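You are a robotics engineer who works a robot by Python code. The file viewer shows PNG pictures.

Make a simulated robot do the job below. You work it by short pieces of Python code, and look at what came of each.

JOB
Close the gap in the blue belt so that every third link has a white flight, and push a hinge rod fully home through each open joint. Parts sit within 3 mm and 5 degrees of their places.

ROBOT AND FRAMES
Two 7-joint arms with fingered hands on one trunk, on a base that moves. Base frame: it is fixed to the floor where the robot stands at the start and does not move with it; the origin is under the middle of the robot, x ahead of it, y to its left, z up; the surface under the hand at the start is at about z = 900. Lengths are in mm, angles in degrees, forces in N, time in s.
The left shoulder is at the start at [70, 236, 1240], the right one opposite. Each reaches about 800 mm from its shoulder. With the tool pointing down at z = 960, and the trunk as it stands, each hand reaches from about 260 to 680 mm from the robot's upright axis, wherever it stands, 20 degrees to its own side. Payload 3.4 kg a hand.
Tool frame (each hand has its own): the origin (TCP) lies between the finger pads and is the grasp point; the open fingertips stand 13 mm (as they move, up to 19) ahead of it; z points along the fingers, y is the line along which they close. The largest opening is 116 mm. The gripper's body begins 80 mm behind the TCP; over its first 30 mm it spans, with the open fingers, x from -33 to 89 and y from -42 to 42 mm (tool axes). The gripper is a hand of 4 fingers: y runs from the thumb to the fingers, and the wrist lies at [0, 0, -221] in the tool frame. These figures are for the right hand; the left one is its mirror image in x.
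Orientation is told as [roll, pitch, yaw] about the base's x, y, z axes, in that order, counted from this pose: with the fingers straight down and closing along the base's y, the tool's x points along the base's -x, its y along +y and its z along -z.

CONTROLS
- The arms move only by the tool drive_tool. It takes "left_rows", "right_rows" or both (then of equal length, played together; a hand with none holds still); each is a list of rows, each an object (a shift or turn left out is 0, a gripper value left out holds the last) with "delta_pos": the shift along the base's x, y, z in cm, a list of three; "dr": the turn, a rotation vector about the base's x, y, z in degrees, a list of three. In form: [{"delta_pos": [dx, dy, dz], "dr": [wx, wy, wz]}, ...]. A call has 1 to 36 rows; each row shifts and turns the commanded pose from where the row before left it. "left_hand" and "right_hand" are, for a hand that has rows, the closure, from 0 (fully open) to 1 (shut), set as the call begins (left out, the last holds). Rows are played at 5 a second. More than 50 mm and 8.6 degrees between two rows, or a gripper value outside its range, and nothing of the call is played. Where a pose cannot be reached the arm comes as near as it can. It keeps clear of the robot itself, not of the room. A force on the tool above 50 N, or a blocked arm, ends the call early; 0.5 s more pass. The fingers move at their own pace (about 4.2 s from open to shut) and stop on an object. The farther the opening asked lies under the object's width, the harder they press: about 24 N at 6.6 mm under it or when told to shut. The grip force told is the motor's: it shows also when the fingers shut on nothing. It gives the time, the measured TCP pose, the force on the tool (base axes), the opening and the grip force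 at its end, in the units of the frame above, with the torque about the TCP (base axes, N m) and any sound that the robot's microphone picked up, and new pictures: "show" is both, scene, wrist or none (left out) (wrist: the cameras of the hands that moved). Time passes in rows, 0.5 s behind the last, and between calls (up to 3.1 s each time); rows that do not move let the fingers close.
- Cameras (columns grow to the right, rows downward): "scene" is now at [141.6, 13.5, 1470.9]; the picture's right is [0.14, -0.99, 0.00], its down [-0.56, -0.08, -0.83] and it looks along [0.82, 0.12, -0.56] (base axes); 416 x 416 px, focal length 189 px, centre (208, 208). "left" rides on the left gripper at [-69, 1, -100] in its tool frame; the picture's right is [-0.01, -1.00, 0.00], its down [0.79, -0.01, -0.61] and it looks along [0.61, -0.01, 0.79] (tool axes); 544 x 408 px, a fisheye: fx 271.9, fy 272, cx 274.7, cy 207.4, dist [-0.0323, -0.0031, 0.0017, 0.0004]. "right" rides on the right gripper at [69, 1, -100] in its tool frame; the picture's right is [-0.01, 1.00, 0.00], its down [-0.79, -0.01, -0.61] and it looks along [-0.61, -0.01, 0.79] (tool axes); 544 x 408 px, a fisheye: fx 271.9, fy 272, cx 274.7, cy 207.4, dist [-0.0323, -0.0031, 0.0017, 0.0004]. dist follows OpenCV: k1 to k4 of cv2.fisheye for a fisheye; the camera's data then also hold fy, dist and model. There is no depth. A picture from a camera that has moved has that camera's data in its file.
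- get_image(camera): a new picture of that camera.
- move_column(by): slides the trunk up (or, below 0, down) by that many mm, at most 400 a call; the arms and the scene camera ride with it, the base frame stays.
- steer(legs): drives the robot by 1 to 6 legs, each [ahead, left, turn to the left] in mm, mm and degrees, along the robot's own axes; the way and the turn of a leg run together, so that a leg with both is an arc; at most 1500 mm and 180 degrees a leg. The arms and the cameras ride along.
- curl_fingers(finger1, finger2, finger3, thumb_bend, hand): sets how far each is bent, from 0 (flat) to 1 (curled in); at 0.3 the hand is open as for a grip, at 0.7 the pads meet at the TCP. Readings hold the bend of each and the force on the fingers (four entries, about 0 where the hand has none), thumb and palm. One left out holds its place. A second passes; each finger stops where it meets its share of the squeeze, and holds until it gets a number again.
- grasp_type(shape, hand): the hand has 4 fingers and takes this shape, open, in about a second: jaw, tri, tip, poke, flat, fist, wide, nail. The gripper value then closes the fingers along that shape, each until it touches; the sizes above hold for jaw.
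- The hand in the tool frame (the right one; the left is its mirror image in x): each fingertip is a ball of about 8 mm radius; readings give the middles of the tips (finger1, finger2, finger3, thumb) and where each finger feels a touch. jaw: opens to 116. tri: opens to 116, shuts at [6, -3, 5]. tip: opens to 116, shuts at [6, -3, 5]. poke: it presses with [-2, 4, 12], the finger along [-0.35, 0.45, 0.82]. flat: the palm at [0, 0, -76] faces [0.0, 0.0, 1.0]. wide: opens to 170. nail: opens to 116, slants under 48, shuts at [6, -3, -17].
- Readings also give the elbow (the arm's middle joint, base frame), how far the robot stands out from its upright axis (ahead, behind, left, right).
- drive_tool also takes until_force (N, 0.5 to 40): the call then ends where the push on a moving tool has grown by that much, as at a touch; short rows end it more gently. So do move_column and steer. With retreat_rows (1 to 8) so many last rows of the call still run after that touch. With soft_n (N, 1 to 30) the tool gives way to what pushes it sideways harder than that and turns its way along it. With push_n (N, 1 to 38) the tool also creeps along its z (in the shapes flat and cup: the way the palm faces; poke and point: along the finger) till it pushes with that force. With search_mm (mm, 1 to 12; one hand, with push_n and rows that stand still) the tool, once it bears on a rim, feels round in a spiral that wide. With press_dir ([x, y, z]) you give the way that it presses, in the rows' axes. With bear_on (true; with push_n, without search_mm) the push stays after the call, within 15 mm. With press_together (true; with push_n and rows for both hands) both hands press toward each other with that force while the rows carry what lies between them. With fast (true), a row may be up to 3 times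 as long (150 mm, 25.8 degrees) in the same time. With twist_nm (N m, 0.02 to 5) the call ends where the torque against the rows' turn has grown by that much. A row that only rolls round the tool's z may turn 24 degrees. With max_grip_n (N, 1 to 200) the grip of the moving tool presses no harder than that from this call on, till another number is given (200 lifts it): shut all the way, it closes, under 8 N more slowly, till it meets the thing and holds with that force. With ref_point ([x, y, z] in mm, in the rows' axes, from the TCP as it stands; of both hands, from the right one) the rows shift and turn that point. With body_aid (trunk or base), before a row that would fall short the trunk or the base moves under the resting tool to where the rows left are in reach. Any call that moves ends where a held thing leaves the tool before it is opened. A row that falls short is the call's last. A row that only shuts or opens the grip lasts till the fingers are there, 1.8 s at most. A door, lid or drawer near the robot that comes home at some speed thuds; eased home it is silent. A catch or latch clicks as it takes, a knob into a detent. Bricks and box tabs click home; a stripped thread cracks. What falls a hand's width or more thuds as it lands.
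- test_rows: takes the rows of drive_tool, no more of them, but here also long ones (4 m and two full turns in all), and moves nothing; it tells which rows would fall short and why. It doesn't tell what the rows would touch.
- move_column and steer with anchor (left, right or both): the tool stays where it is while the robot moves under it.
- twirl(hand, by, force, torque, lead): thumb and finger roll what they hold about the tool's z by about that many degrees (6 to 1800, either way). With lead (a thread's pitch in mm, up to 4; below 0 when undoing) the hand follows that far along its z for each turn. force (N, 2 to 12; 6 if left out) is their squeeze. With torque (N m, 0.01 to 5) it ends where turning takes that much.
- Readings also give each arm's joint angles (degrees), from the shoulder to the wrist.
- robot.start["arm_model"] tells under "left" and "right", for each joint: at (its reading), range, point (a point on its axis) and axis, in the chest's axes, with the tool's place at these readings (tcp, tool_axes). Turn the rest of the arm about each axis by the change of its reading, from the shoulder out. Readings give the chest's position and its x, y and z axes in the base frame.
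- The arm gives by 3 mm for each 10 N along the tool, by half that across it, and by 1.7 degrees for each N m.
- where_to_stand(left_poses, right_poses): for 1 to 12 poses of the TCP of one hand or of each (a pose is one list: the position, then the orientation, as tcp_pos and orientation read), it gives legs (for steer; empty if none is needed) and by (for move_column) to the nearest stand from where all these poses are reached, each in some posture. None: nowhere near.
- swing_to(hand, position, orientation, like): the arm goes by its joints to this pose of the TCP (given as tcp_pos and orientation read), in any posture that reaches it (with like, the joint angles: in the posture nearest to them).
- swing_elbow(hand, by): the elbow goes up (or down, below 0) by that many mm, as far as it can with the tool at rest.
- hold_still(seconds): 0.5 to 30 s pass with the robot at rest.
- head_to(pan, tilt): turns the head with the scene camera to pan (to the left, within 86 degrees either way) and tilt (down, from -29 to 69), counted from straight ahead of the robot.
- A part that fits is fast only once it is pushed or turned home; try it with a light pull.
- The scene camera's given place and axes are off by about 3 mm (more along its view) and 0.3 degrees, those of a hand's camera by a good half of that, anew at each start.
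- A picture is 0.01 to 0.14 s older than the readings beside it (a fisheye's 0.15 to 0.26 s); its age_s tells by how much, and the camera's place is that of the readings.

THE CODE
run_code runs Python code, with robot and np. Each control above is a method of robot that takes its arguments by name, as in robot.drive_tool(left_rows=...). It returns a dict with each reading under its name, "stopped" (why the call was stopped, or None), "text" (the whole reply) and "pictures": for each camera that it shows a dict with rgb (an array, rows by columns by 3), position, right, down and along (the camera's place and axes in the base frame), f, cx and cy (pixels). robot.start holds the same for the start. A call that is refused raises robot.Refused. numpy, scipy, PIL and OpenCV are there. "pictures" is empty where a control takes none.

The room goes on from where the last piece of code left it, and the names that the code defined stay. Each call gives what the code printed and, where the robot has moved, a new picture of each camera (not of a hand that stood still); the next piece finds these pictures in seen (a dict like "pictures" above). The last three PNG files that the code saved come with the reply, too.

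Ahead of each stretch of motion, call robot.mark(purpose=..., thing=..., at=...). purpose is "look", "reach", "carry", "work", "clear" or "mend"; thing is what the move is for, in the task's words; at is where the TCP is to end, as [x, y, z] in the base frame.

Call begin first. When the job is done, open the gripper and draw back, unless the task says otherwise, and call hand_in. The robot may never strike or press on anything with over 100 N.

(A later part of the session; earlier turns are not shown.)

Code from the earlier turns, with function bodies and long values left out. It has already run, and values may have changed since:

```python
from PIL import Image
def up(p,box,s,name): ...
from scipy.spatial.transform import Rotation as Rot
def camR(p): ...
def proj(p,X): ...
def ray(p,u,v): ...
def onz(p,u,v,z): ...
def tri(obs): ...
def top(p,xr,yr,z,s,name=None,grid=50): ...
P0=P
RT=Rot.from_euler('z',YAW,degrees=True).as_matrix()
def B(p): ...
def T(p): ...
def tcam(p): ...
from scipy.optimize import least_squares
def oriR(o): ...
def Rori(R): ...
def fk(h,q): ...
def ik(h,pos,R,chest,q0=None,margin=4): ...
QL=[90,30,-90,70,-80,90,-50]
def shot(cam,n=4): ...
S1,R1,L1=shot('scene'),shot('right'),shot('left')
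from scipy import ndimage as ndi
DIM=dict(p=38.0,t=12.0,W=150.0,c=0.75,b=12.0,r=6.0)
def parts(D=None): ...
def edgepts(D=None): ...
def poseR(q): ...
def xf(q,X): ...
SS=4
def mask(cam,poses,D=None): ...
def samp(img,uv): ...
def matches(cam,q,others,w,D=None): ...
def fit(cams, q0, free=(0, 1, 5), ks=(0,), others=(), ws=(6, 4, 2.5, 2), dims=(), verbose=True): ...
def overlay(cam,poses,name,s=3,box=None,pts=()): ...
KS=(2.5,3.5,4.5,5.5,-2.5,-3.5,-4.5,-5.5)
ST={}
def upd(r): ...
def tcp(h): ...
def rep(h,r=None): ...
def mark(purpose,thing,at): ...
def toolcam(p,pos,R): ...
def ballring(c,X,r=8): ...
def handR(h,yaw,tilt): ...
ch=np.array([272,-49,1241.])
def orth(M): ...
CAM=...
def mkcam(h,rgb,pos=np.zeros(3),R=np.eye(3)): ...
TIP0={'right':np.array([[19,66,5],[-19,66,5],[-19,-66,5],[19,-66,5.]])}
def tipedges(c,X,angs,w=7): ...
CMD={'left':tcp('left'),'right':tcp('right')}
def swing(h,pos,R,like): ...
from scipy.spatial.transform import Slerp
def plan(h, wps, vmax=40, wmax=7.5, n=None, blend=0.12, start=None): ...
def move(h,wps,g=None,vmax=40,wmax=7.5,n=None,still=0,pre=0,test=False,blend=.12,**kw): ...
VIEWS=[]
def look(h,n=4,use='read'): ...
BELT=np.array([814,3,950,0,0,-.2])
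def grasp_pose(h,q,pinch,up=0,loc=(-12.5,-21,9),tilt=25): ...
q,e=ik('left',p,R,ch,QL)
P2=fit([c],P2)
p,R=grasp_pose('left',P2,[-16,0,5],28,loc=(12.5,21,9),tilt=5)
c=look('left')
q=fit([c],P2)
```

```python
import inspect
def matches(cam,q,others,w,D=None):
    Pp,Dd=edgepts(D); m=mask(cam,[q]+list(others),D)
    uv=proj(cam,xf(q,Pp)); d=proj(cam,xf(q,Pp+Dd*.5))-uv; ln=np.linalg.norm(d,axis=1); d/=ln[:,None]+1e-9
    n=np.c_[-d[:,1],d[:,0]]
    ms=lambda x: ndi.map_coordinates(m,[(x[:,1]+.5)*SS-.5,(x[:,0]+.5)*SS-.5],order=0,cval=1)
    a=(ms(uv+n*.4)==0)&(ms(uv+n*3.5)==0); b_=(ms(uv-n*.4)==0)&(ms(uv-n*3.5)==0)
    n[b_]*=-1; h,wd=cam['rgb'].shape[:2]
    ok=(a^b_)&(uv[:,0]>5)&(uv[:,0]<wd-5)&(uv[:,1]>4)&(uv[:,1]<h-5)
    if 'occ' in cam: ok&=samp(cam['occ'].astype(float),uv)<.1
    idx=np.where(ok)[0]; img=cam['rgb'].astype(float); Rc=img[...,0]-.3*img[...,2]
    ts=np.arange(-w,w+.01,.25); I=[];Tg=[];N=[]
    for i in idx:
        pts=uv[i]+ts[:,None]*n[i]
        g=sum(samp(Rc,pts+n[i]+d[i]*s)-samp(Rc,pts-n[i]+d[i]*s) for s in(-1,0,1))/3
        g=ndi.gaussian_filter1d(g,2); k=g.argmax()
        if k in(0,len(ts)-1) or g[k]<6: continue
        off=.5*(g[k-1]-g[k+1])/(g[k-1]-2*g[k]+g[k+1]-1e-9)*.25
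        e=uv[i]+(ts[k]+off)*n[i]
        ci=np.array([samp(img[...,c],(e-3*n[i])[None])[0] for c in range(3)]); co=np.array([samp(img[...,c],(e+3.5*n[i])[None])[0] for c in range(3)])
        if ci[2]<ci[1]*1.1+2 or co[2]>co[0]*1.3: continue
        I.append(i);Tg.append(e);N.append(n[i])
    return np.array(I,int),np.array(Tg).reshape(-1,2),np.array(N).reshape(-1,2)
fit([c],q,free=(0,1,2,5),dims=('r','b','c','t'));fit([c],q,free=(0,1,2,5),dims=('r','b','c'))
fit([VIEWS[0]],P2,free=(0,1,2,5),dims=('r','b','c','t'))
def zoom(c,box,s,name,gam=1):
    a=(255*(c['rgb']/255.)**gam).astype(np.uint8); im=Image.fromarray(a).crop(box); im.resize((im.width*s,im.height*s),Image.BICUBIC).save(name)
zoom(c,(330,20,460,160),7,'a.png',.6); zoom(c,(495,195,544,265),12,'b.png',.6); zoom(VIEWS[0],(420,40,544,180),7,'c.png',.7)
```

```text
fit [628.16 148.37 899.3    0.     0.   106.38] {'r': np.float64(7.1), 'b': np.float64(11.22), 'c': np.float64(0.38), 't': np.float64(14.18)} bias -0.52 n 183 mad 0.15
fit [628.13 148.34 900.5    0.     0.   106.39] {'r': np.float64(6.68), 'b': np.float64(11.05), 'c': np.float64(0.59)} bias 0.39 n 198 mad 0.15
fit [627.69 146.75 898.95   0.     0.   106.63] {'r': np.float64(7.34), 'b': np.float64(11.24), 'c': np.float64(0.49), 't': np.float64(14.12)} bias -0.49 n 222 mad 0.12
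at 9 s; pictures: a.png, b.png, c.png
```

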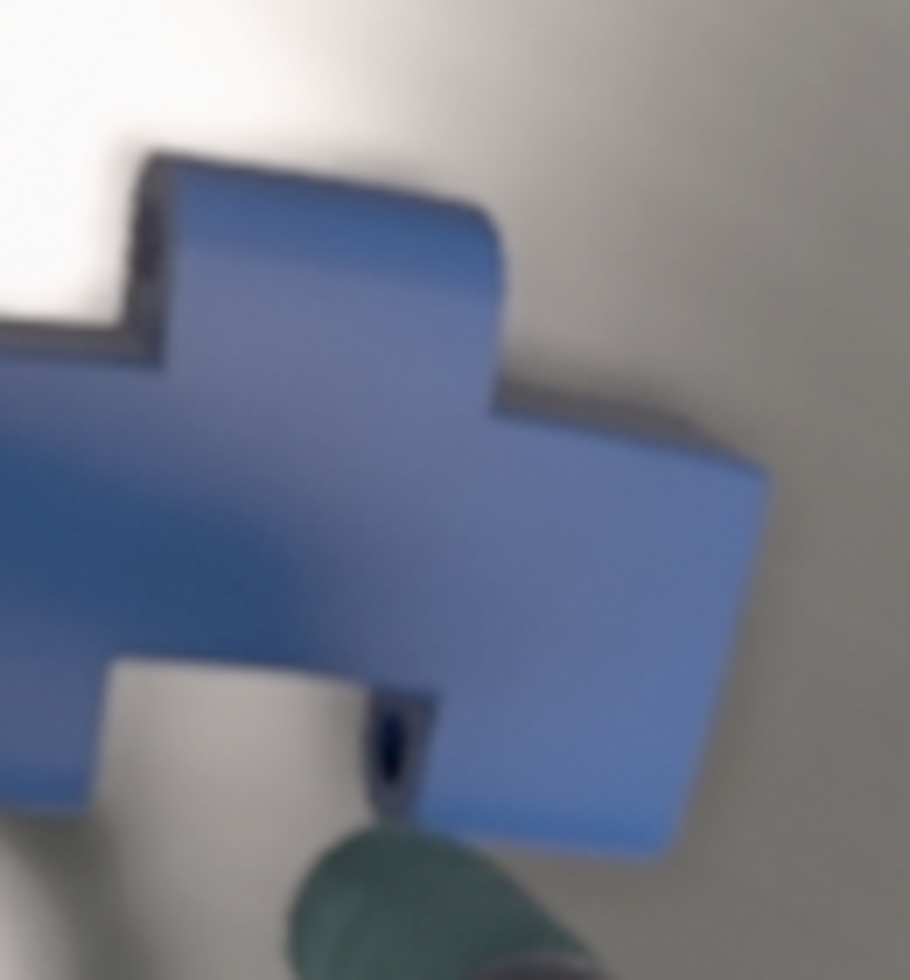

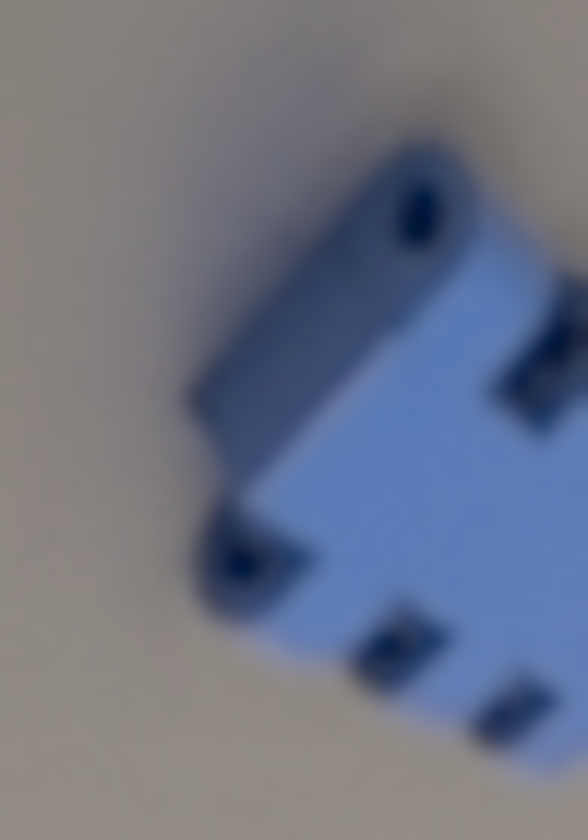

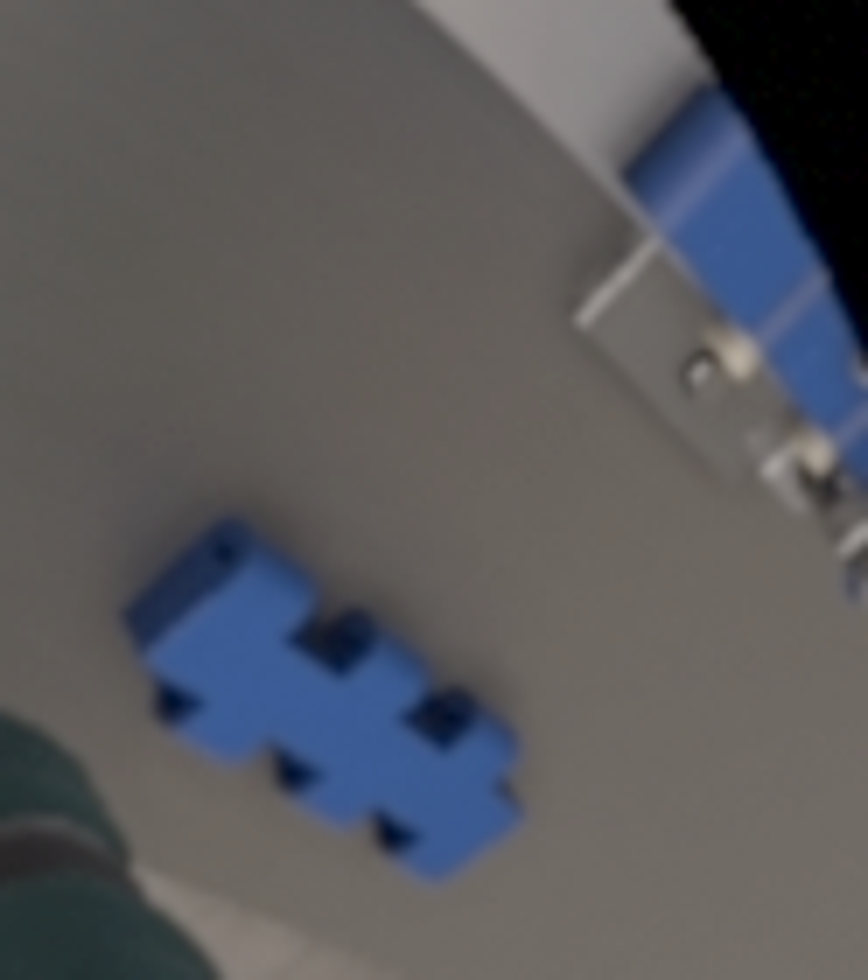

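```python
DIM.update(t=14.,r=7.,b=11.1,c=.45)
ct=mkcam('left',c['rgb'])
def onx(p,u,v,x):
    d=ray(p,u,v); return p['position']+d*(x-p['position'][0])/d[0]
for px in [(385,153),(403,170),(445,222),(166,149),(149,166),(103,210)]: print(px,onx(ct,*px,-19).round(1))
P2=fit([c],q,free=(0,1,2,5)); fit([c],P2,free=(0,1,2,3,4,5))
```

```text
(385, 153) [-19.  -49.    4.7]
(403, 170) [-19.  -51.7 -10.4]
(445, 222) [-19.  -54.5 -43.4]
(166, 149) [-19.   50.1   7. ]
(149, 166) [-19.   52.2  -8.8]
(103, 210) [-19.   58.9 -38.3]
fit [628.14 148.34 899.31   0.     0.   106.39] {} bias -0.29 n 190 mad 0.16
fit [ 6.2812e+02  1.4838e+02  8.9928e+02 -7.0000e-02  3.0000e-01  1.0644e+02] {} bias -0.27 n 189 mad 0.15
at 9 s; pictures: none, as the robot has not moved
```

```python
def look(h,n=4):
    q=shot(h,n); p=CMD[h][0].copy(); R=tcp(h)[1]
    c=mkcam(h,q['rgb'],p,R); c.update(h=h,tp=p,tR=R,cmd=CMD[h],read=tcp(h),given=q,tips=np.array(ST[h+'_fingertips'])); VIEWS.append(c); return c
P2c=P2.copy(); P2c[:3]+=CMD['left'][0]-tcp('left')[0]
p,R=grasp_pose('left',P2c,[-19.2,0.2,5.2],0,loc=(12.5,20.6,9.5),tilt=5)
move('left',[(p,R)],vmax=10,until_force=4)
c=look('left'); q=fit([c],P2c,free=(0,1,2,5)); overlay(c,[q],'a.png',3,(0,0,544,300),pts=[c['tp']+c['tR']@t for t in c['tips']])
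def inlink(q,X): return (np.array(X)-q[:3])@poseR(q)
print(inlink(q,[c['tp']+c['tR']@t for t in c['tips']]).round(1))
```

```text
left t 11.1 tcp [584.  149.1 914.1] [ 0.1  5.3 16.1] F [ 0.2 -1.  -1.3] M [ 0.02 -0.01  0.01] w 84.4 g 0.0 stop None
  tips [[-19.5, 49.3, 5.6], [19.6, 49.0, 5.2], [18.9, -50.5, 5.5], [-19.0, -48.9, 4.8]] ff [0.0, 0.0, 0.0, 0.1, 0.0, 0.0] bend [0.41, 0.41, 0.41, 0.41] q [84.5, 64.4, -106.6, 132.8, -101.6, 76.5, -4.3]
  cmd [586.4 150.3 916. ] [ 0.   5.  16.4] 4 rows
fit [628.75 150.05 898.64   0.     0.   106.45] {} bias -0.14 n 141 mad 0.21
[[ 61.4  21.3  10.1]
 [ 61.3  60.2  14.1]
 [-38.2  60.2  13.6]
 [-36.8  22.3  10.8]]
at 11 s; pictures: scene, left, a.png
```

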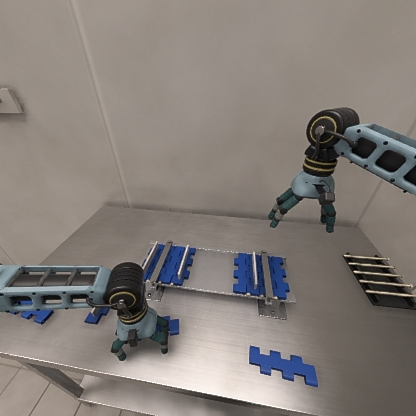

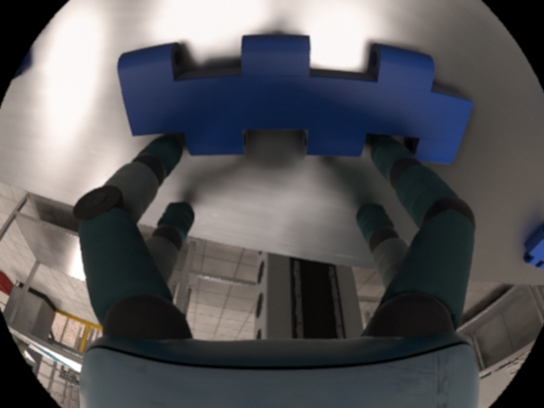

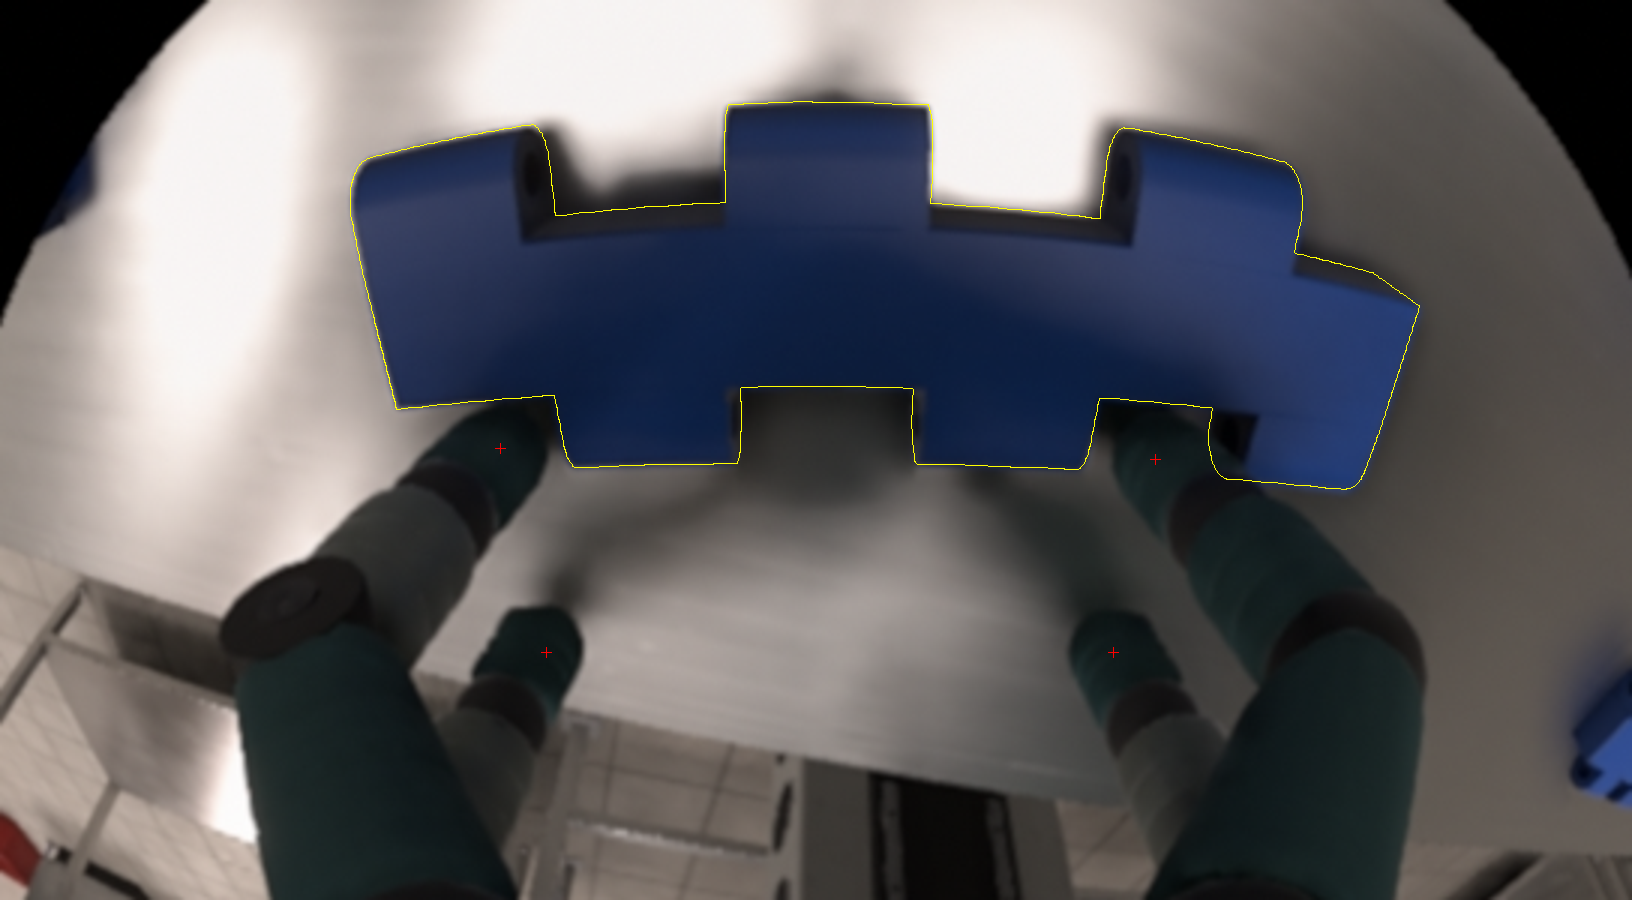

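```python
p,R=CMD['left']; p=p+poseR(q)@[0,-1.6,-1.3]
move('left',[(p,R)],g=.45,still=4,max_grip_n=15)
c=look('left'); q=fit([c],q,free=(0,1,2,3,4,5))
print(inlink(q,[c['tp']+c['tR']@t for t in c['tips']]).round(1))
```

```text
left t 12.6 tcp [587.  150.  914.8] [ 0.1  5.1 16.2] F [ 0.2 -0.2  0.6] M [-0.03 -0.05  0.01] w 59.2 g 2.0 stop None
  tips [[-18.8, 42.2, 4.8], [18.6, 28.4, 3.8], [18.7, -27.2, 3.7], [-19.0, -42.1, 4.4]] ff [7.1, 0.0, 0.0, 0.0, 8.5, 0.1] bend [0.46, 0.56, 0.56, 0.48] q [84.3, 64.4, -106.7, 132.6, -101.9, 76.3, -4.5]
  > left_touch: [[-18.2, 37.7, 3.8], -, -, [-18.7, -38.0, 4.9]]
  cmd [588.  150.7 914.7] [ 0.   5.  16.4] 5 rows
fit [6.2733e+02 1.4956e+02 8.9985e+02 1.5300e+00 2.8000e-01 1.0630e+02] {} bias -0.12 n 132 mad 0.17
[[ 54.3  19.3   8.3]
 [ 40.6  56.6  11.5]
 [-15.   56.8  11.2]
 [-30.   19.2   8.1]]
at 13 s; pictures: scene, left
```

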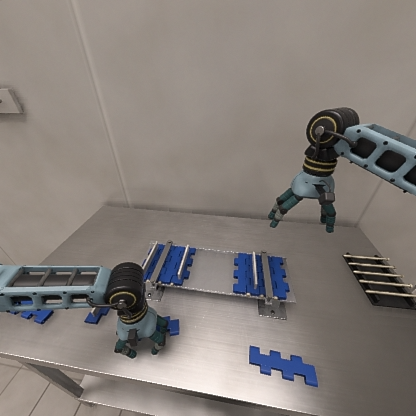

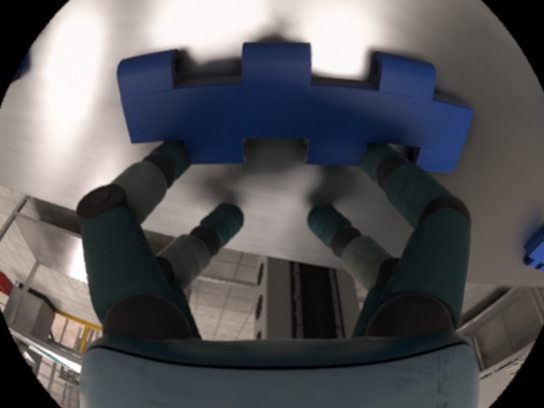

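```python
mark('carry','plain link',xf(BELT,[-12.5,57-38,15]))
p,R=CMD['left']
move('left',[(p+[0,0,30],R)],vmax=12)
c=look('left'); q0=q.copy(); q0[2]+=30; q=fit([c],q0,free=(0,1,2,3,4,5),ws=(10,6,4,2.5,2))
print(inlink(q,[c['tp']+c['tR']@t for t in c['tips']]).round(1)); overlay(c,[q],'a.png',3,(0,0,544,300))
```

```text
left t 14.0 tcp [588.1 151.1 945.1] [ 0.2  5.2 16.2] F [ 0.2 -0.   0. ] M [0.02 0.03 0.02] w 64.1 g 1.6 stop None
  tips [[-18.1, 44.4, 5.2], [19.1, 36.8, 4.7], [18.5, -37.2, 5.3], [-19.0, -42.1, 4.4]] ff [3.8, 0.1, 0.1, 0.1, 3.9, 0.0] bend [0.46, 0.5, 0.5, 0.48] q [87.3, 65.9, -103.5, 134.6, -97.1, 80.1, -4.9]
  > left_touch: [[-18.5, 38.8, 4.1], -, -, [-19.0, -37.2, 3.0]]
  cmd [588.  150.7 944.7] [ 0.   5.  16.4] 4 rows
fit [6.2027e+02 1.4796e+02 9.2122e+02 3.2520e+01 6.0000e-02 1.0627e+02] {} bias -0.32 n 157 mad 0.21
[[ 56.1  19.7   7.5]
 [ 48.5  53.   -9.2]
 [-25.5  52.1  -9.8]
 [-30.4  19.2   8.2]]
at 14 s; pictures: scene, left, a.png
```

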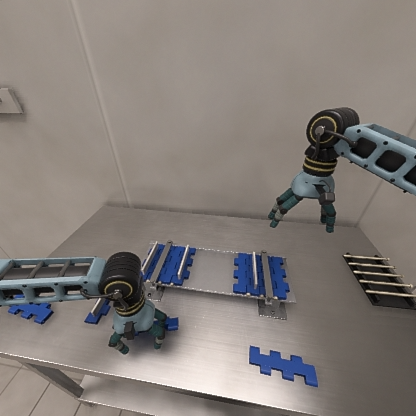

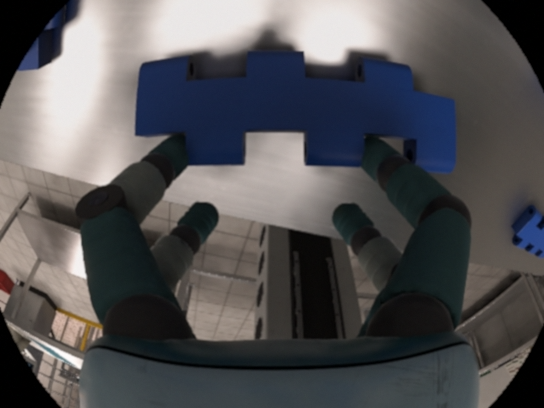

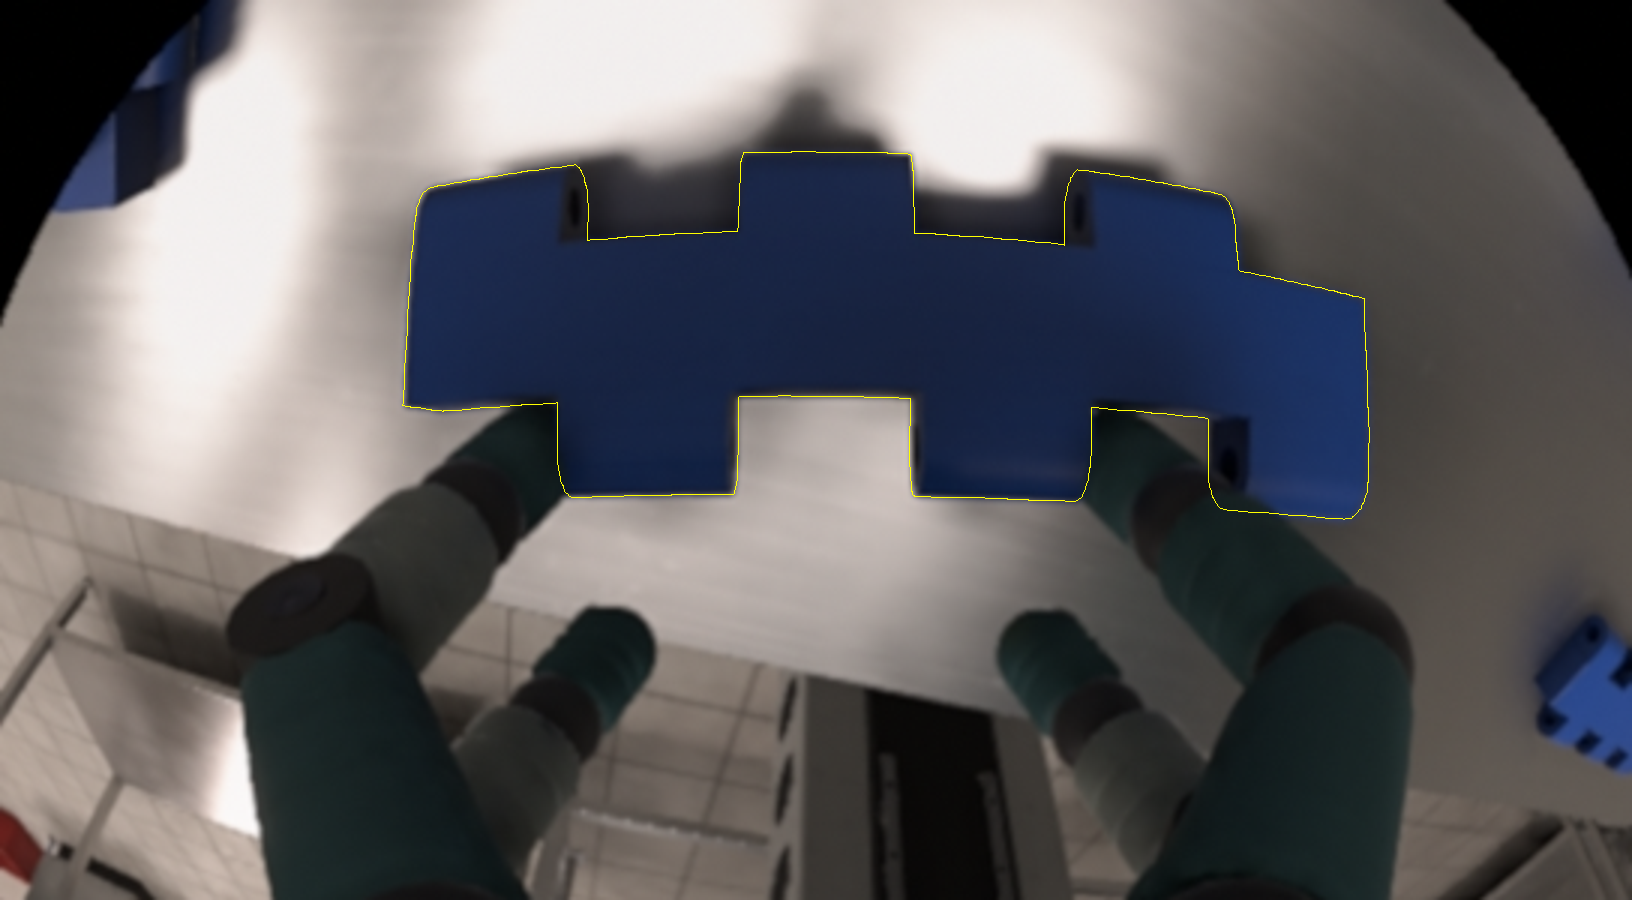

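```python
def rel(q,c): # link pose in the tool frame
    return c['tR'].T@(q[:3]-c['tp']), c['tR'].T@poseR(q)
def unrel(rl,c): return np.r_[c['tp']+c['tR']@rl[0],Rot.from_matrix(c['tR']@rl[1]).as_euler('xyz',degrees=True)]
RL=rel(q,c)
def slot(k,dy=0,dx=0,dz=0,Bq=None):
    Bq=BELT if Bq is None else Bq
    return np.r_[xf(Bq,[dx,k*38+dy,dz]),Bq[3:]]
p0,R0_=CMD['left']
R=handR('left',BELT[5]+90,5); pin=np.array([-18.8,0.5,5.8])
p=xf(slot(1.5,-19,-3),[-12.5,-19,42])-R@pin
move('left',[(p0+[0,0,25],R0_)],g=.55,vmax=8)
wps=[(p0+[40,-60,70],handR('left',50,5)),(p+[-70,0,15],R),(p,R)]
move('left',wps,test=True)
print(ST['left_finger forces'])
```

```text
left t 15.6 tcp [589.  149.3 968.4] [ 0.2  5.2 16.2] F [0.3 0.3 0.3] M [ 0.01  0.01 -0.02] w 53.3 g 12.0 stop None
  tips [[-19.1, 41.4, 5.2], [18.6, 15.2, -0.7], [18.7, -14.8, 0.8], [-18.7, -39.6, 3.7]] ff [18.3, 0.1, 0.0, 0.1, 19.2, 0.1] bend [0.46, 0.66, 0.66, 0.48] q [89.7, 66.6, -100.8, 135.7, -93.0, 83.0, -4.8]
  > left_touch: [[-19.1, 38.1, 3.6], -, -, [-19.5, -35.8, 3.2]]
  cmd [588.  150.7 969.7] [ 0.   5.  16.4] 5 rows
13 every row is in reach
left fingertips at the last pose, as now bent (base frame): [[736.0, 180.0, 992.0], [770.0, 148.0, 1001.0], [800.0, 155.0, 1001.0], [817.0, 196.0, 993.0]]
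[18.3, 0.1, 0.0, 0.1, 19.2, 0.1]
at 16 s; pictures: scene, left
```

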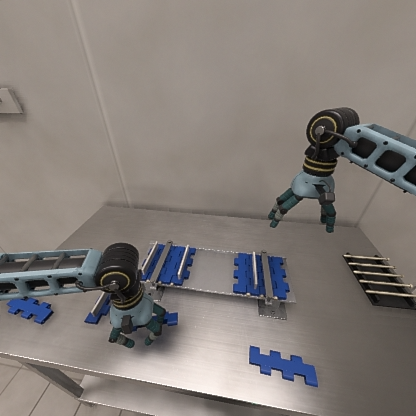

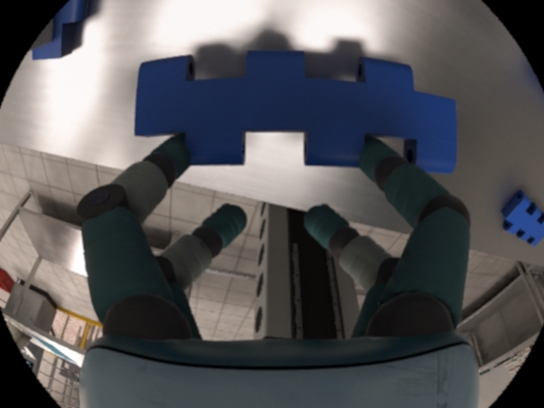

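```python
move('left',wps)
c=look('left'); q=fit([c],unrel(RL,c),free=(0,1,2,3,4,5)); RL=rel(q,c)
Bq=fit([c],BELT,free=(0,1,2,5),ks=KS,others=[q],ws=(10,6,4,2.5,2))
overlay(c,[q,slot(2.5,Bq=Bq),slot(-2.5,Bq=Bq)],'a.png',3,(0,0,544,340))
```

```text
left t 19.8 tcp [799.7   3.9 999. ] [-0.1  5.1 89.9] F [-0.6  0.6 -1.5] M [-0.01  0.    0.  ] w 55.1 g 7.9 stop None
  tips [[-19.2, 42.7, 6.2], [18.9, 21.9, 3.5], [19.0, -22.5, 2.5], [-18.8, -40.6, 4.8]] ff [11.9, 0.0, 0.0, 0.1, 12.6, 0.0] bend [0.46, 0.61, 0.61, 0.48] q [91.8, 21.4, -96.0, 78.0, -84.7, 80.7, 56.0]
  > left_touch: [[-19.0, 38.3, 2.5], -, -, [-19.1, -36.8, 4.1]]
  cmd [799.    3.8 999.4] [ 0.   5.  89.8] 13 rows
fit [8.1071e+02 3.4560e+01 9.7666e+02 3.1610e+01 3.2000e-01 1.7994e+02] {} bias -0.32 n 174 mad 0.19
fit [ 8.0917e+02  4.4300e+00  9.5071e+02  0.0000e+00  0.0000e+00 -1.9000e-01] {} bias -0.49 n 243 mad 0.21
at 20 s; pictures: scene, left, a.png
```

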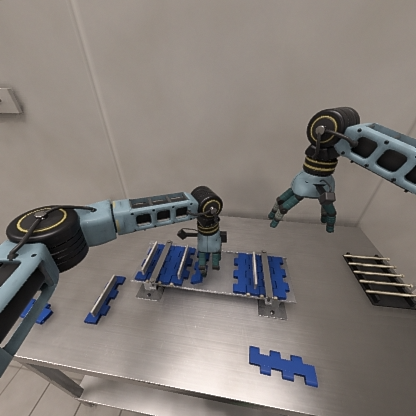

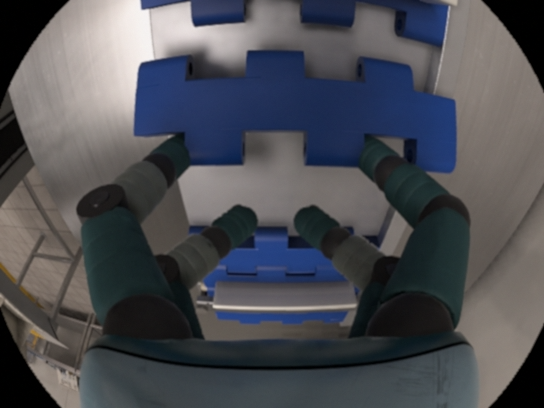

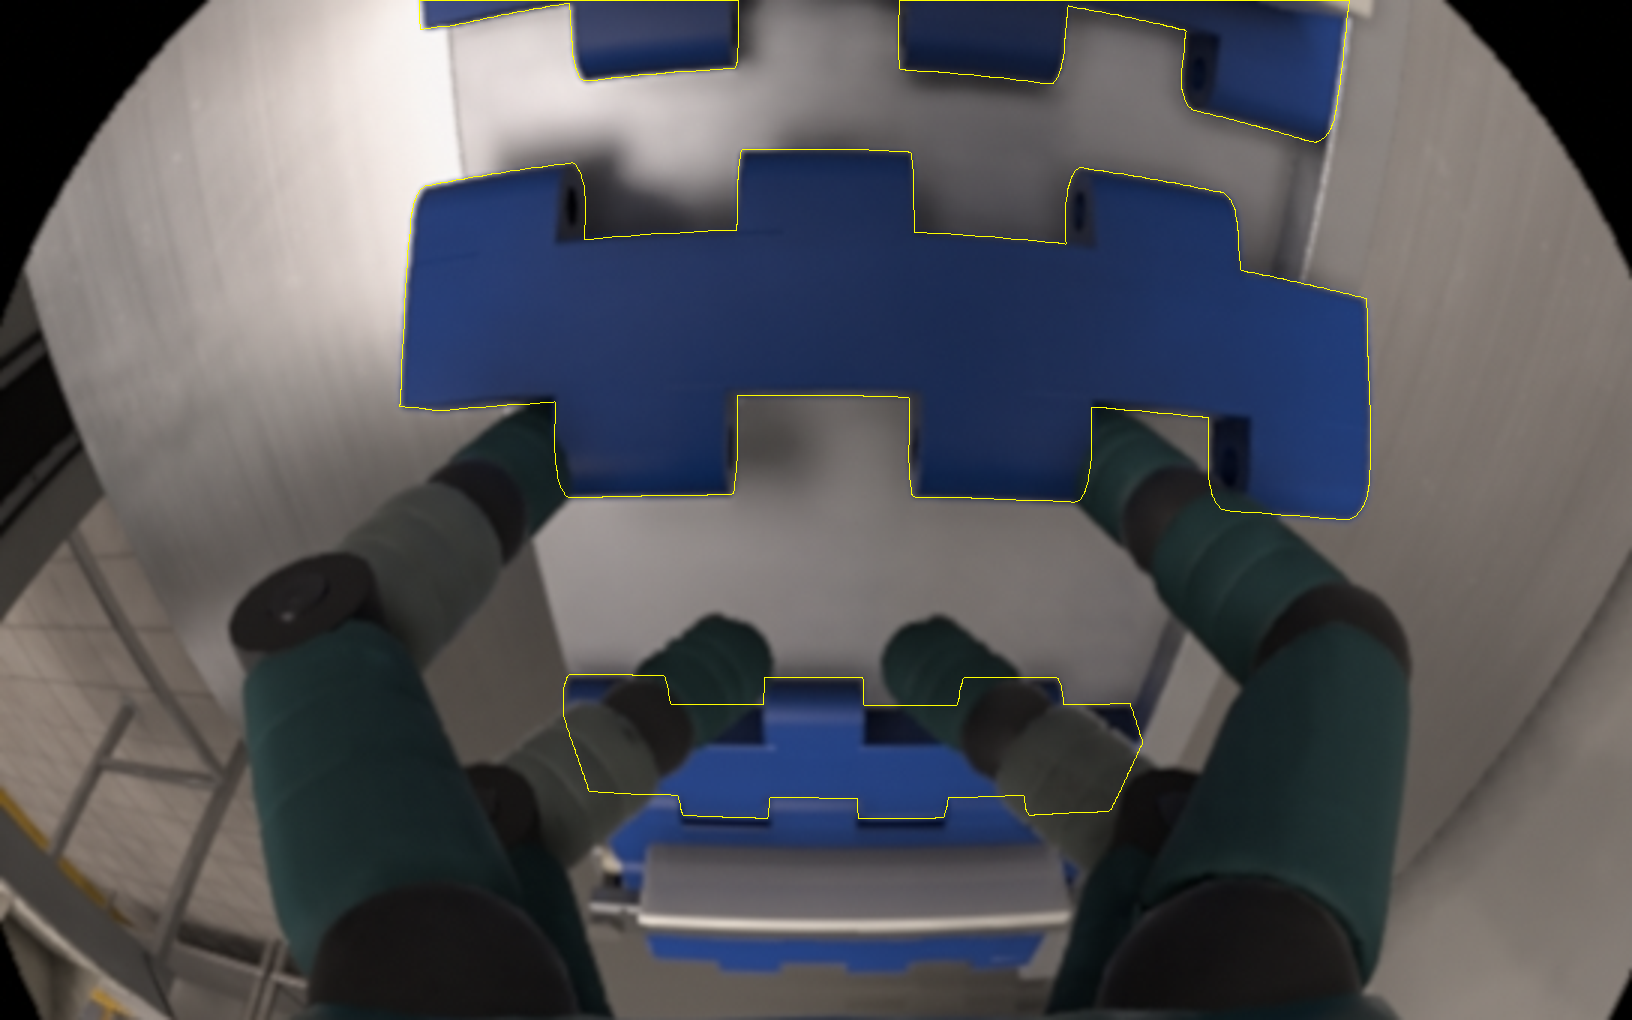

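```python
hx=xf(q,[0,19,7]); tg=xf(slot(1.5,-17,-.7,0,Bq),[0,-19,7.8]); print(hx,tg)
p,R=CMD['left']; d=tg-hx
move('left',[(p+d*[1,.5,.2],R),(p+d,R)],vmax=8,until_force=7)
c=look('left'); q=fit([c],np.r_[slot(1.5,-17,-.7,0,Bq)[:5],180],free=(0,1,2,3,4,5)); RL=rel(q,c)
Bq=fit([c],Bq,free=(0,1,2,5),ks=KS,others=[q])
print(inlink(slot(1.5,Bq=Bq),q[:3]))
overlay(c,[q,slot(2.5,Bq=Bq),slot(-2.5,Bq=Bq)],'a.png',3,(0,0,544,340))
```

```text
[810.60878959  22.05265054 992.58073184] [808.54323362  25.43130636 958.50543225]
left t 21.9 tcp [797.1   6.3 966.1] [-0.1  5.  89.9] F [ 1.  -1.1  0.2] M [0.05 0.06 0.01] w 55.2 g 14.7 stop None
  tips [[-19.0, 41.3, 4.9], [19.2, 21.5, 2.4], [19.4, -20.8, 3.5], [-18.8, -40.6, 4.8]] ff [14.9, 0.0, 0.0, 0.0, 15.0, 0.1] bend [0.46, 0.61, 0.61, 0.48] q [88.8, 21.7, -97.6, 78.2, -86.8, 77.6, 55.9]
  > left_touch: [[-19.1, 38.4, 4.2], -, -, [-18.3, -36.1, 3.2]]
  cmd [796.9   7.2 965.3] [ 0.   5.  89.8] 6 rows
fit [8.0908e+02 4.3910e+01 9.5047e+02 3.6100e+00 5.0000e-02 1.8002e+02] {} bias -0.21 n 156 mad 0.20
fit [ 8.0956e+02  4.4500e+00  9.4931e+02  0.0000e+00  0.0000e+00 -1.7000e-01] {} bias -0.67 n 183 mad 0.22
[ -0.59701173 -17.54244642   1.15654715]
at 22 s; pictures: scene, left, a.png
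```

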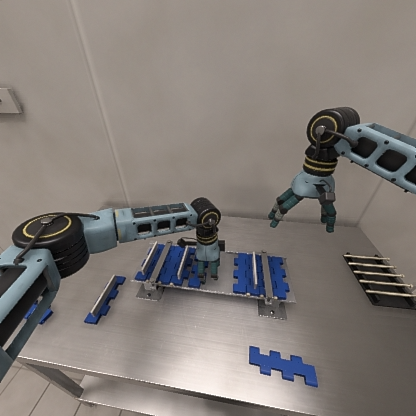

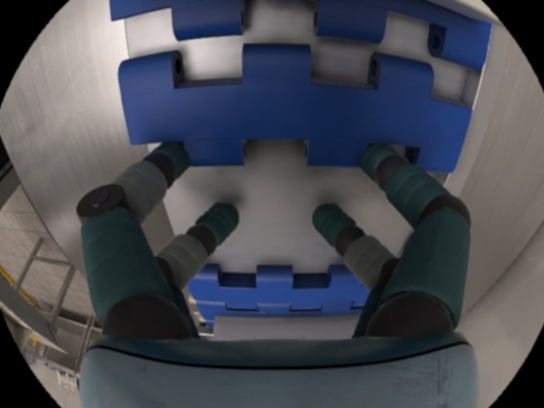

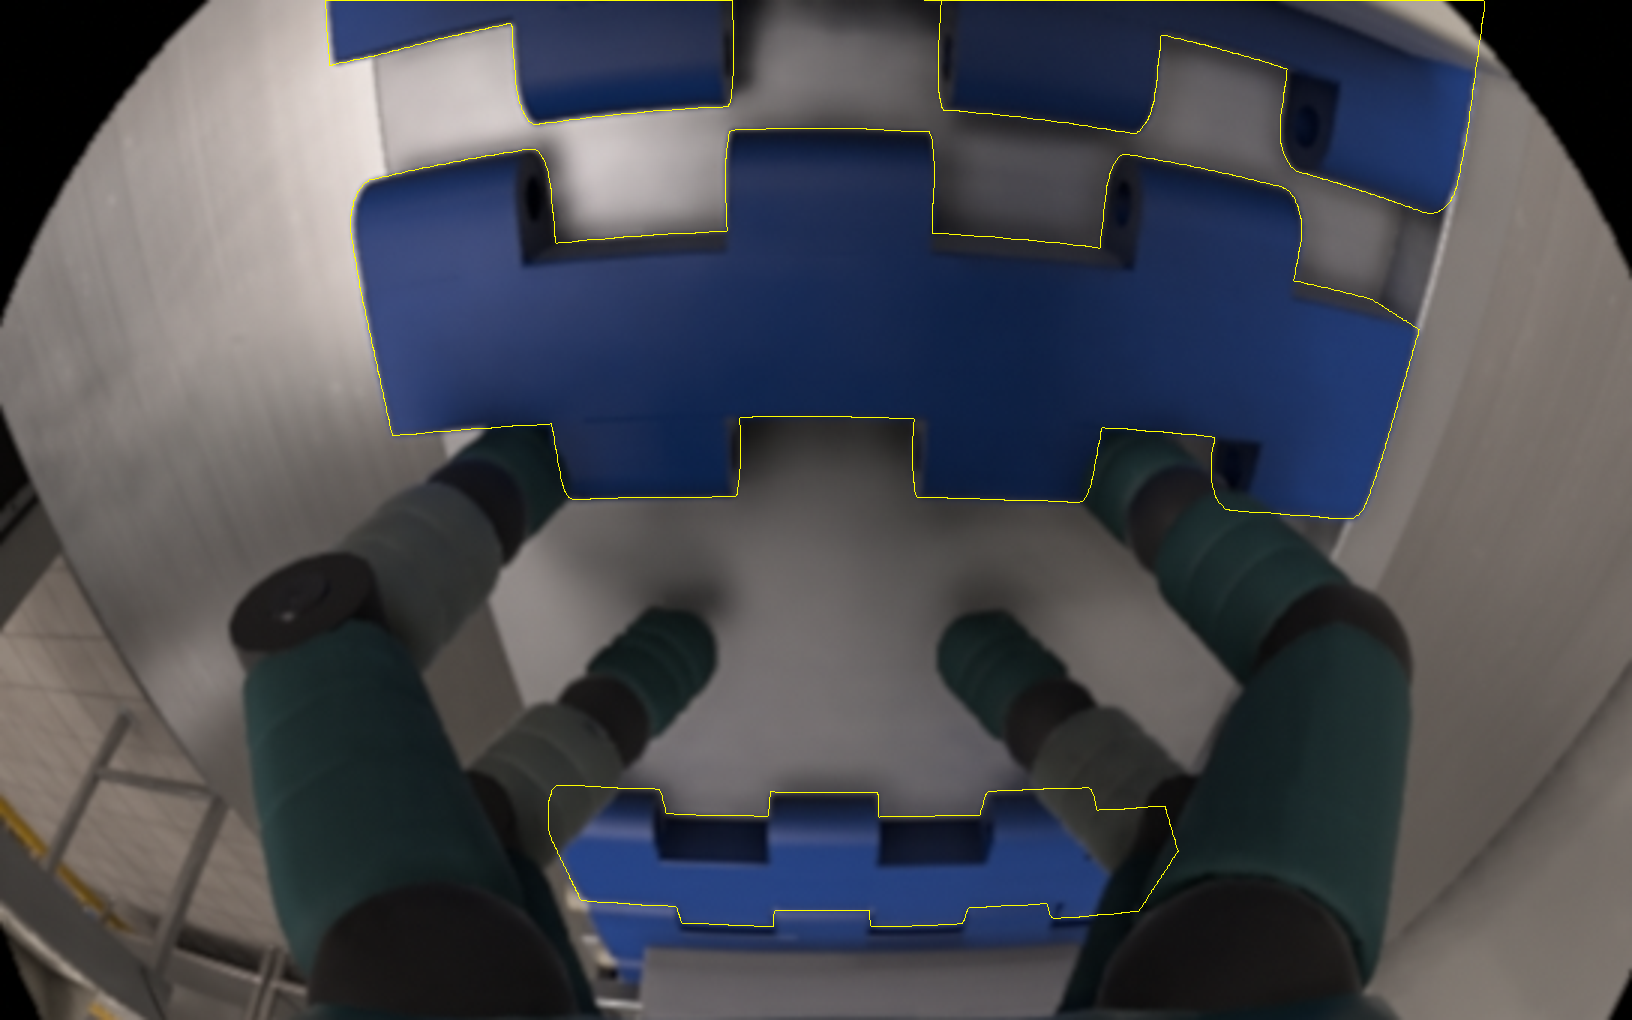

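```python
p,R=CMD['left']; R2=handR('left',89.65,5)
move('left',[(p+[.6,2.5,-1.8],R2),(p+[.65,17.4,-1.8],R2)],vmax=4,until_force=5)
def measure(h,k,guess,name='a.png',placed=()):
    global Bq,c,q
    c=look(h); q=fit([c],guess,free=(0,1,2,3,4,5),others=[slot(j,Bq=Bq) for j in (2.5,-2.5)+tuple(placed)])
    Bq=fit([c],Bq,free=(0,1,2,5),ks=KS+tuple(placed),others=[q])
    print('link in slot',inlink(slot(k,Bq=Bq),q[:3]).round(2),'yaw',round((q[5]-Bq[5]+90)%180-90,2))
    overlay(c,[q,slot(2.5,Bq=Bq),slot(-2.5,Bq=Bq)],name,3,(0,0,544,340))
g=q.copy(); g[:3]+=CMD['left'][0]-p
measure('left',1.5,g); zoom(c,(90,0,500,180),4,'b.png',.6)
```

```text
left t 23.8 tcp [798.4  23.3 965.7] [ 0.1  5.  90. ] F [ 0.3 -1.3  4.1] M [0.09 0.22 0.05] w 53.6 g 14.0 stop None
  tips [[-18.9, 42.5, 5.0], [19.1, 18.2, 1.1], [19.2, -18.4, 1.0], [-19.2, -40.5, 4.1]] ff [21.5, 0.0, 0.1, 0.0, 18.0, 0.0] bend [0.46, 0.64, 0.64, 0.48] q [88.7, 24.3, -97.7, 79.5, -86.9, 77.6, 54.6]
  > left_touch: [[-18.3, 40.1, 4.7], -, -, [-18.6, -36.1, 3.9]]
  cmd [797.6  24.6 963.5] [ 0.   5.  89.6] 6 rows
fit [8.0945e+02 6.1340e+01 9.4931e+02 2.4600e+00 4.0000e-02 1.8017e+02] {} bias -0.59 n 63 mad 0.07
fit [ 8.0935e+02  4.3500e+00  9.4814e+02  0.0000e+00  0.0000e+00 -2.5000e-01] {} bias -0.49 n 127 mad 0.18
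link in slot [-0.15 -0.01  1.17] yaw 0.42
at 24 s; pictures: scene, left, a.png, b.png
```

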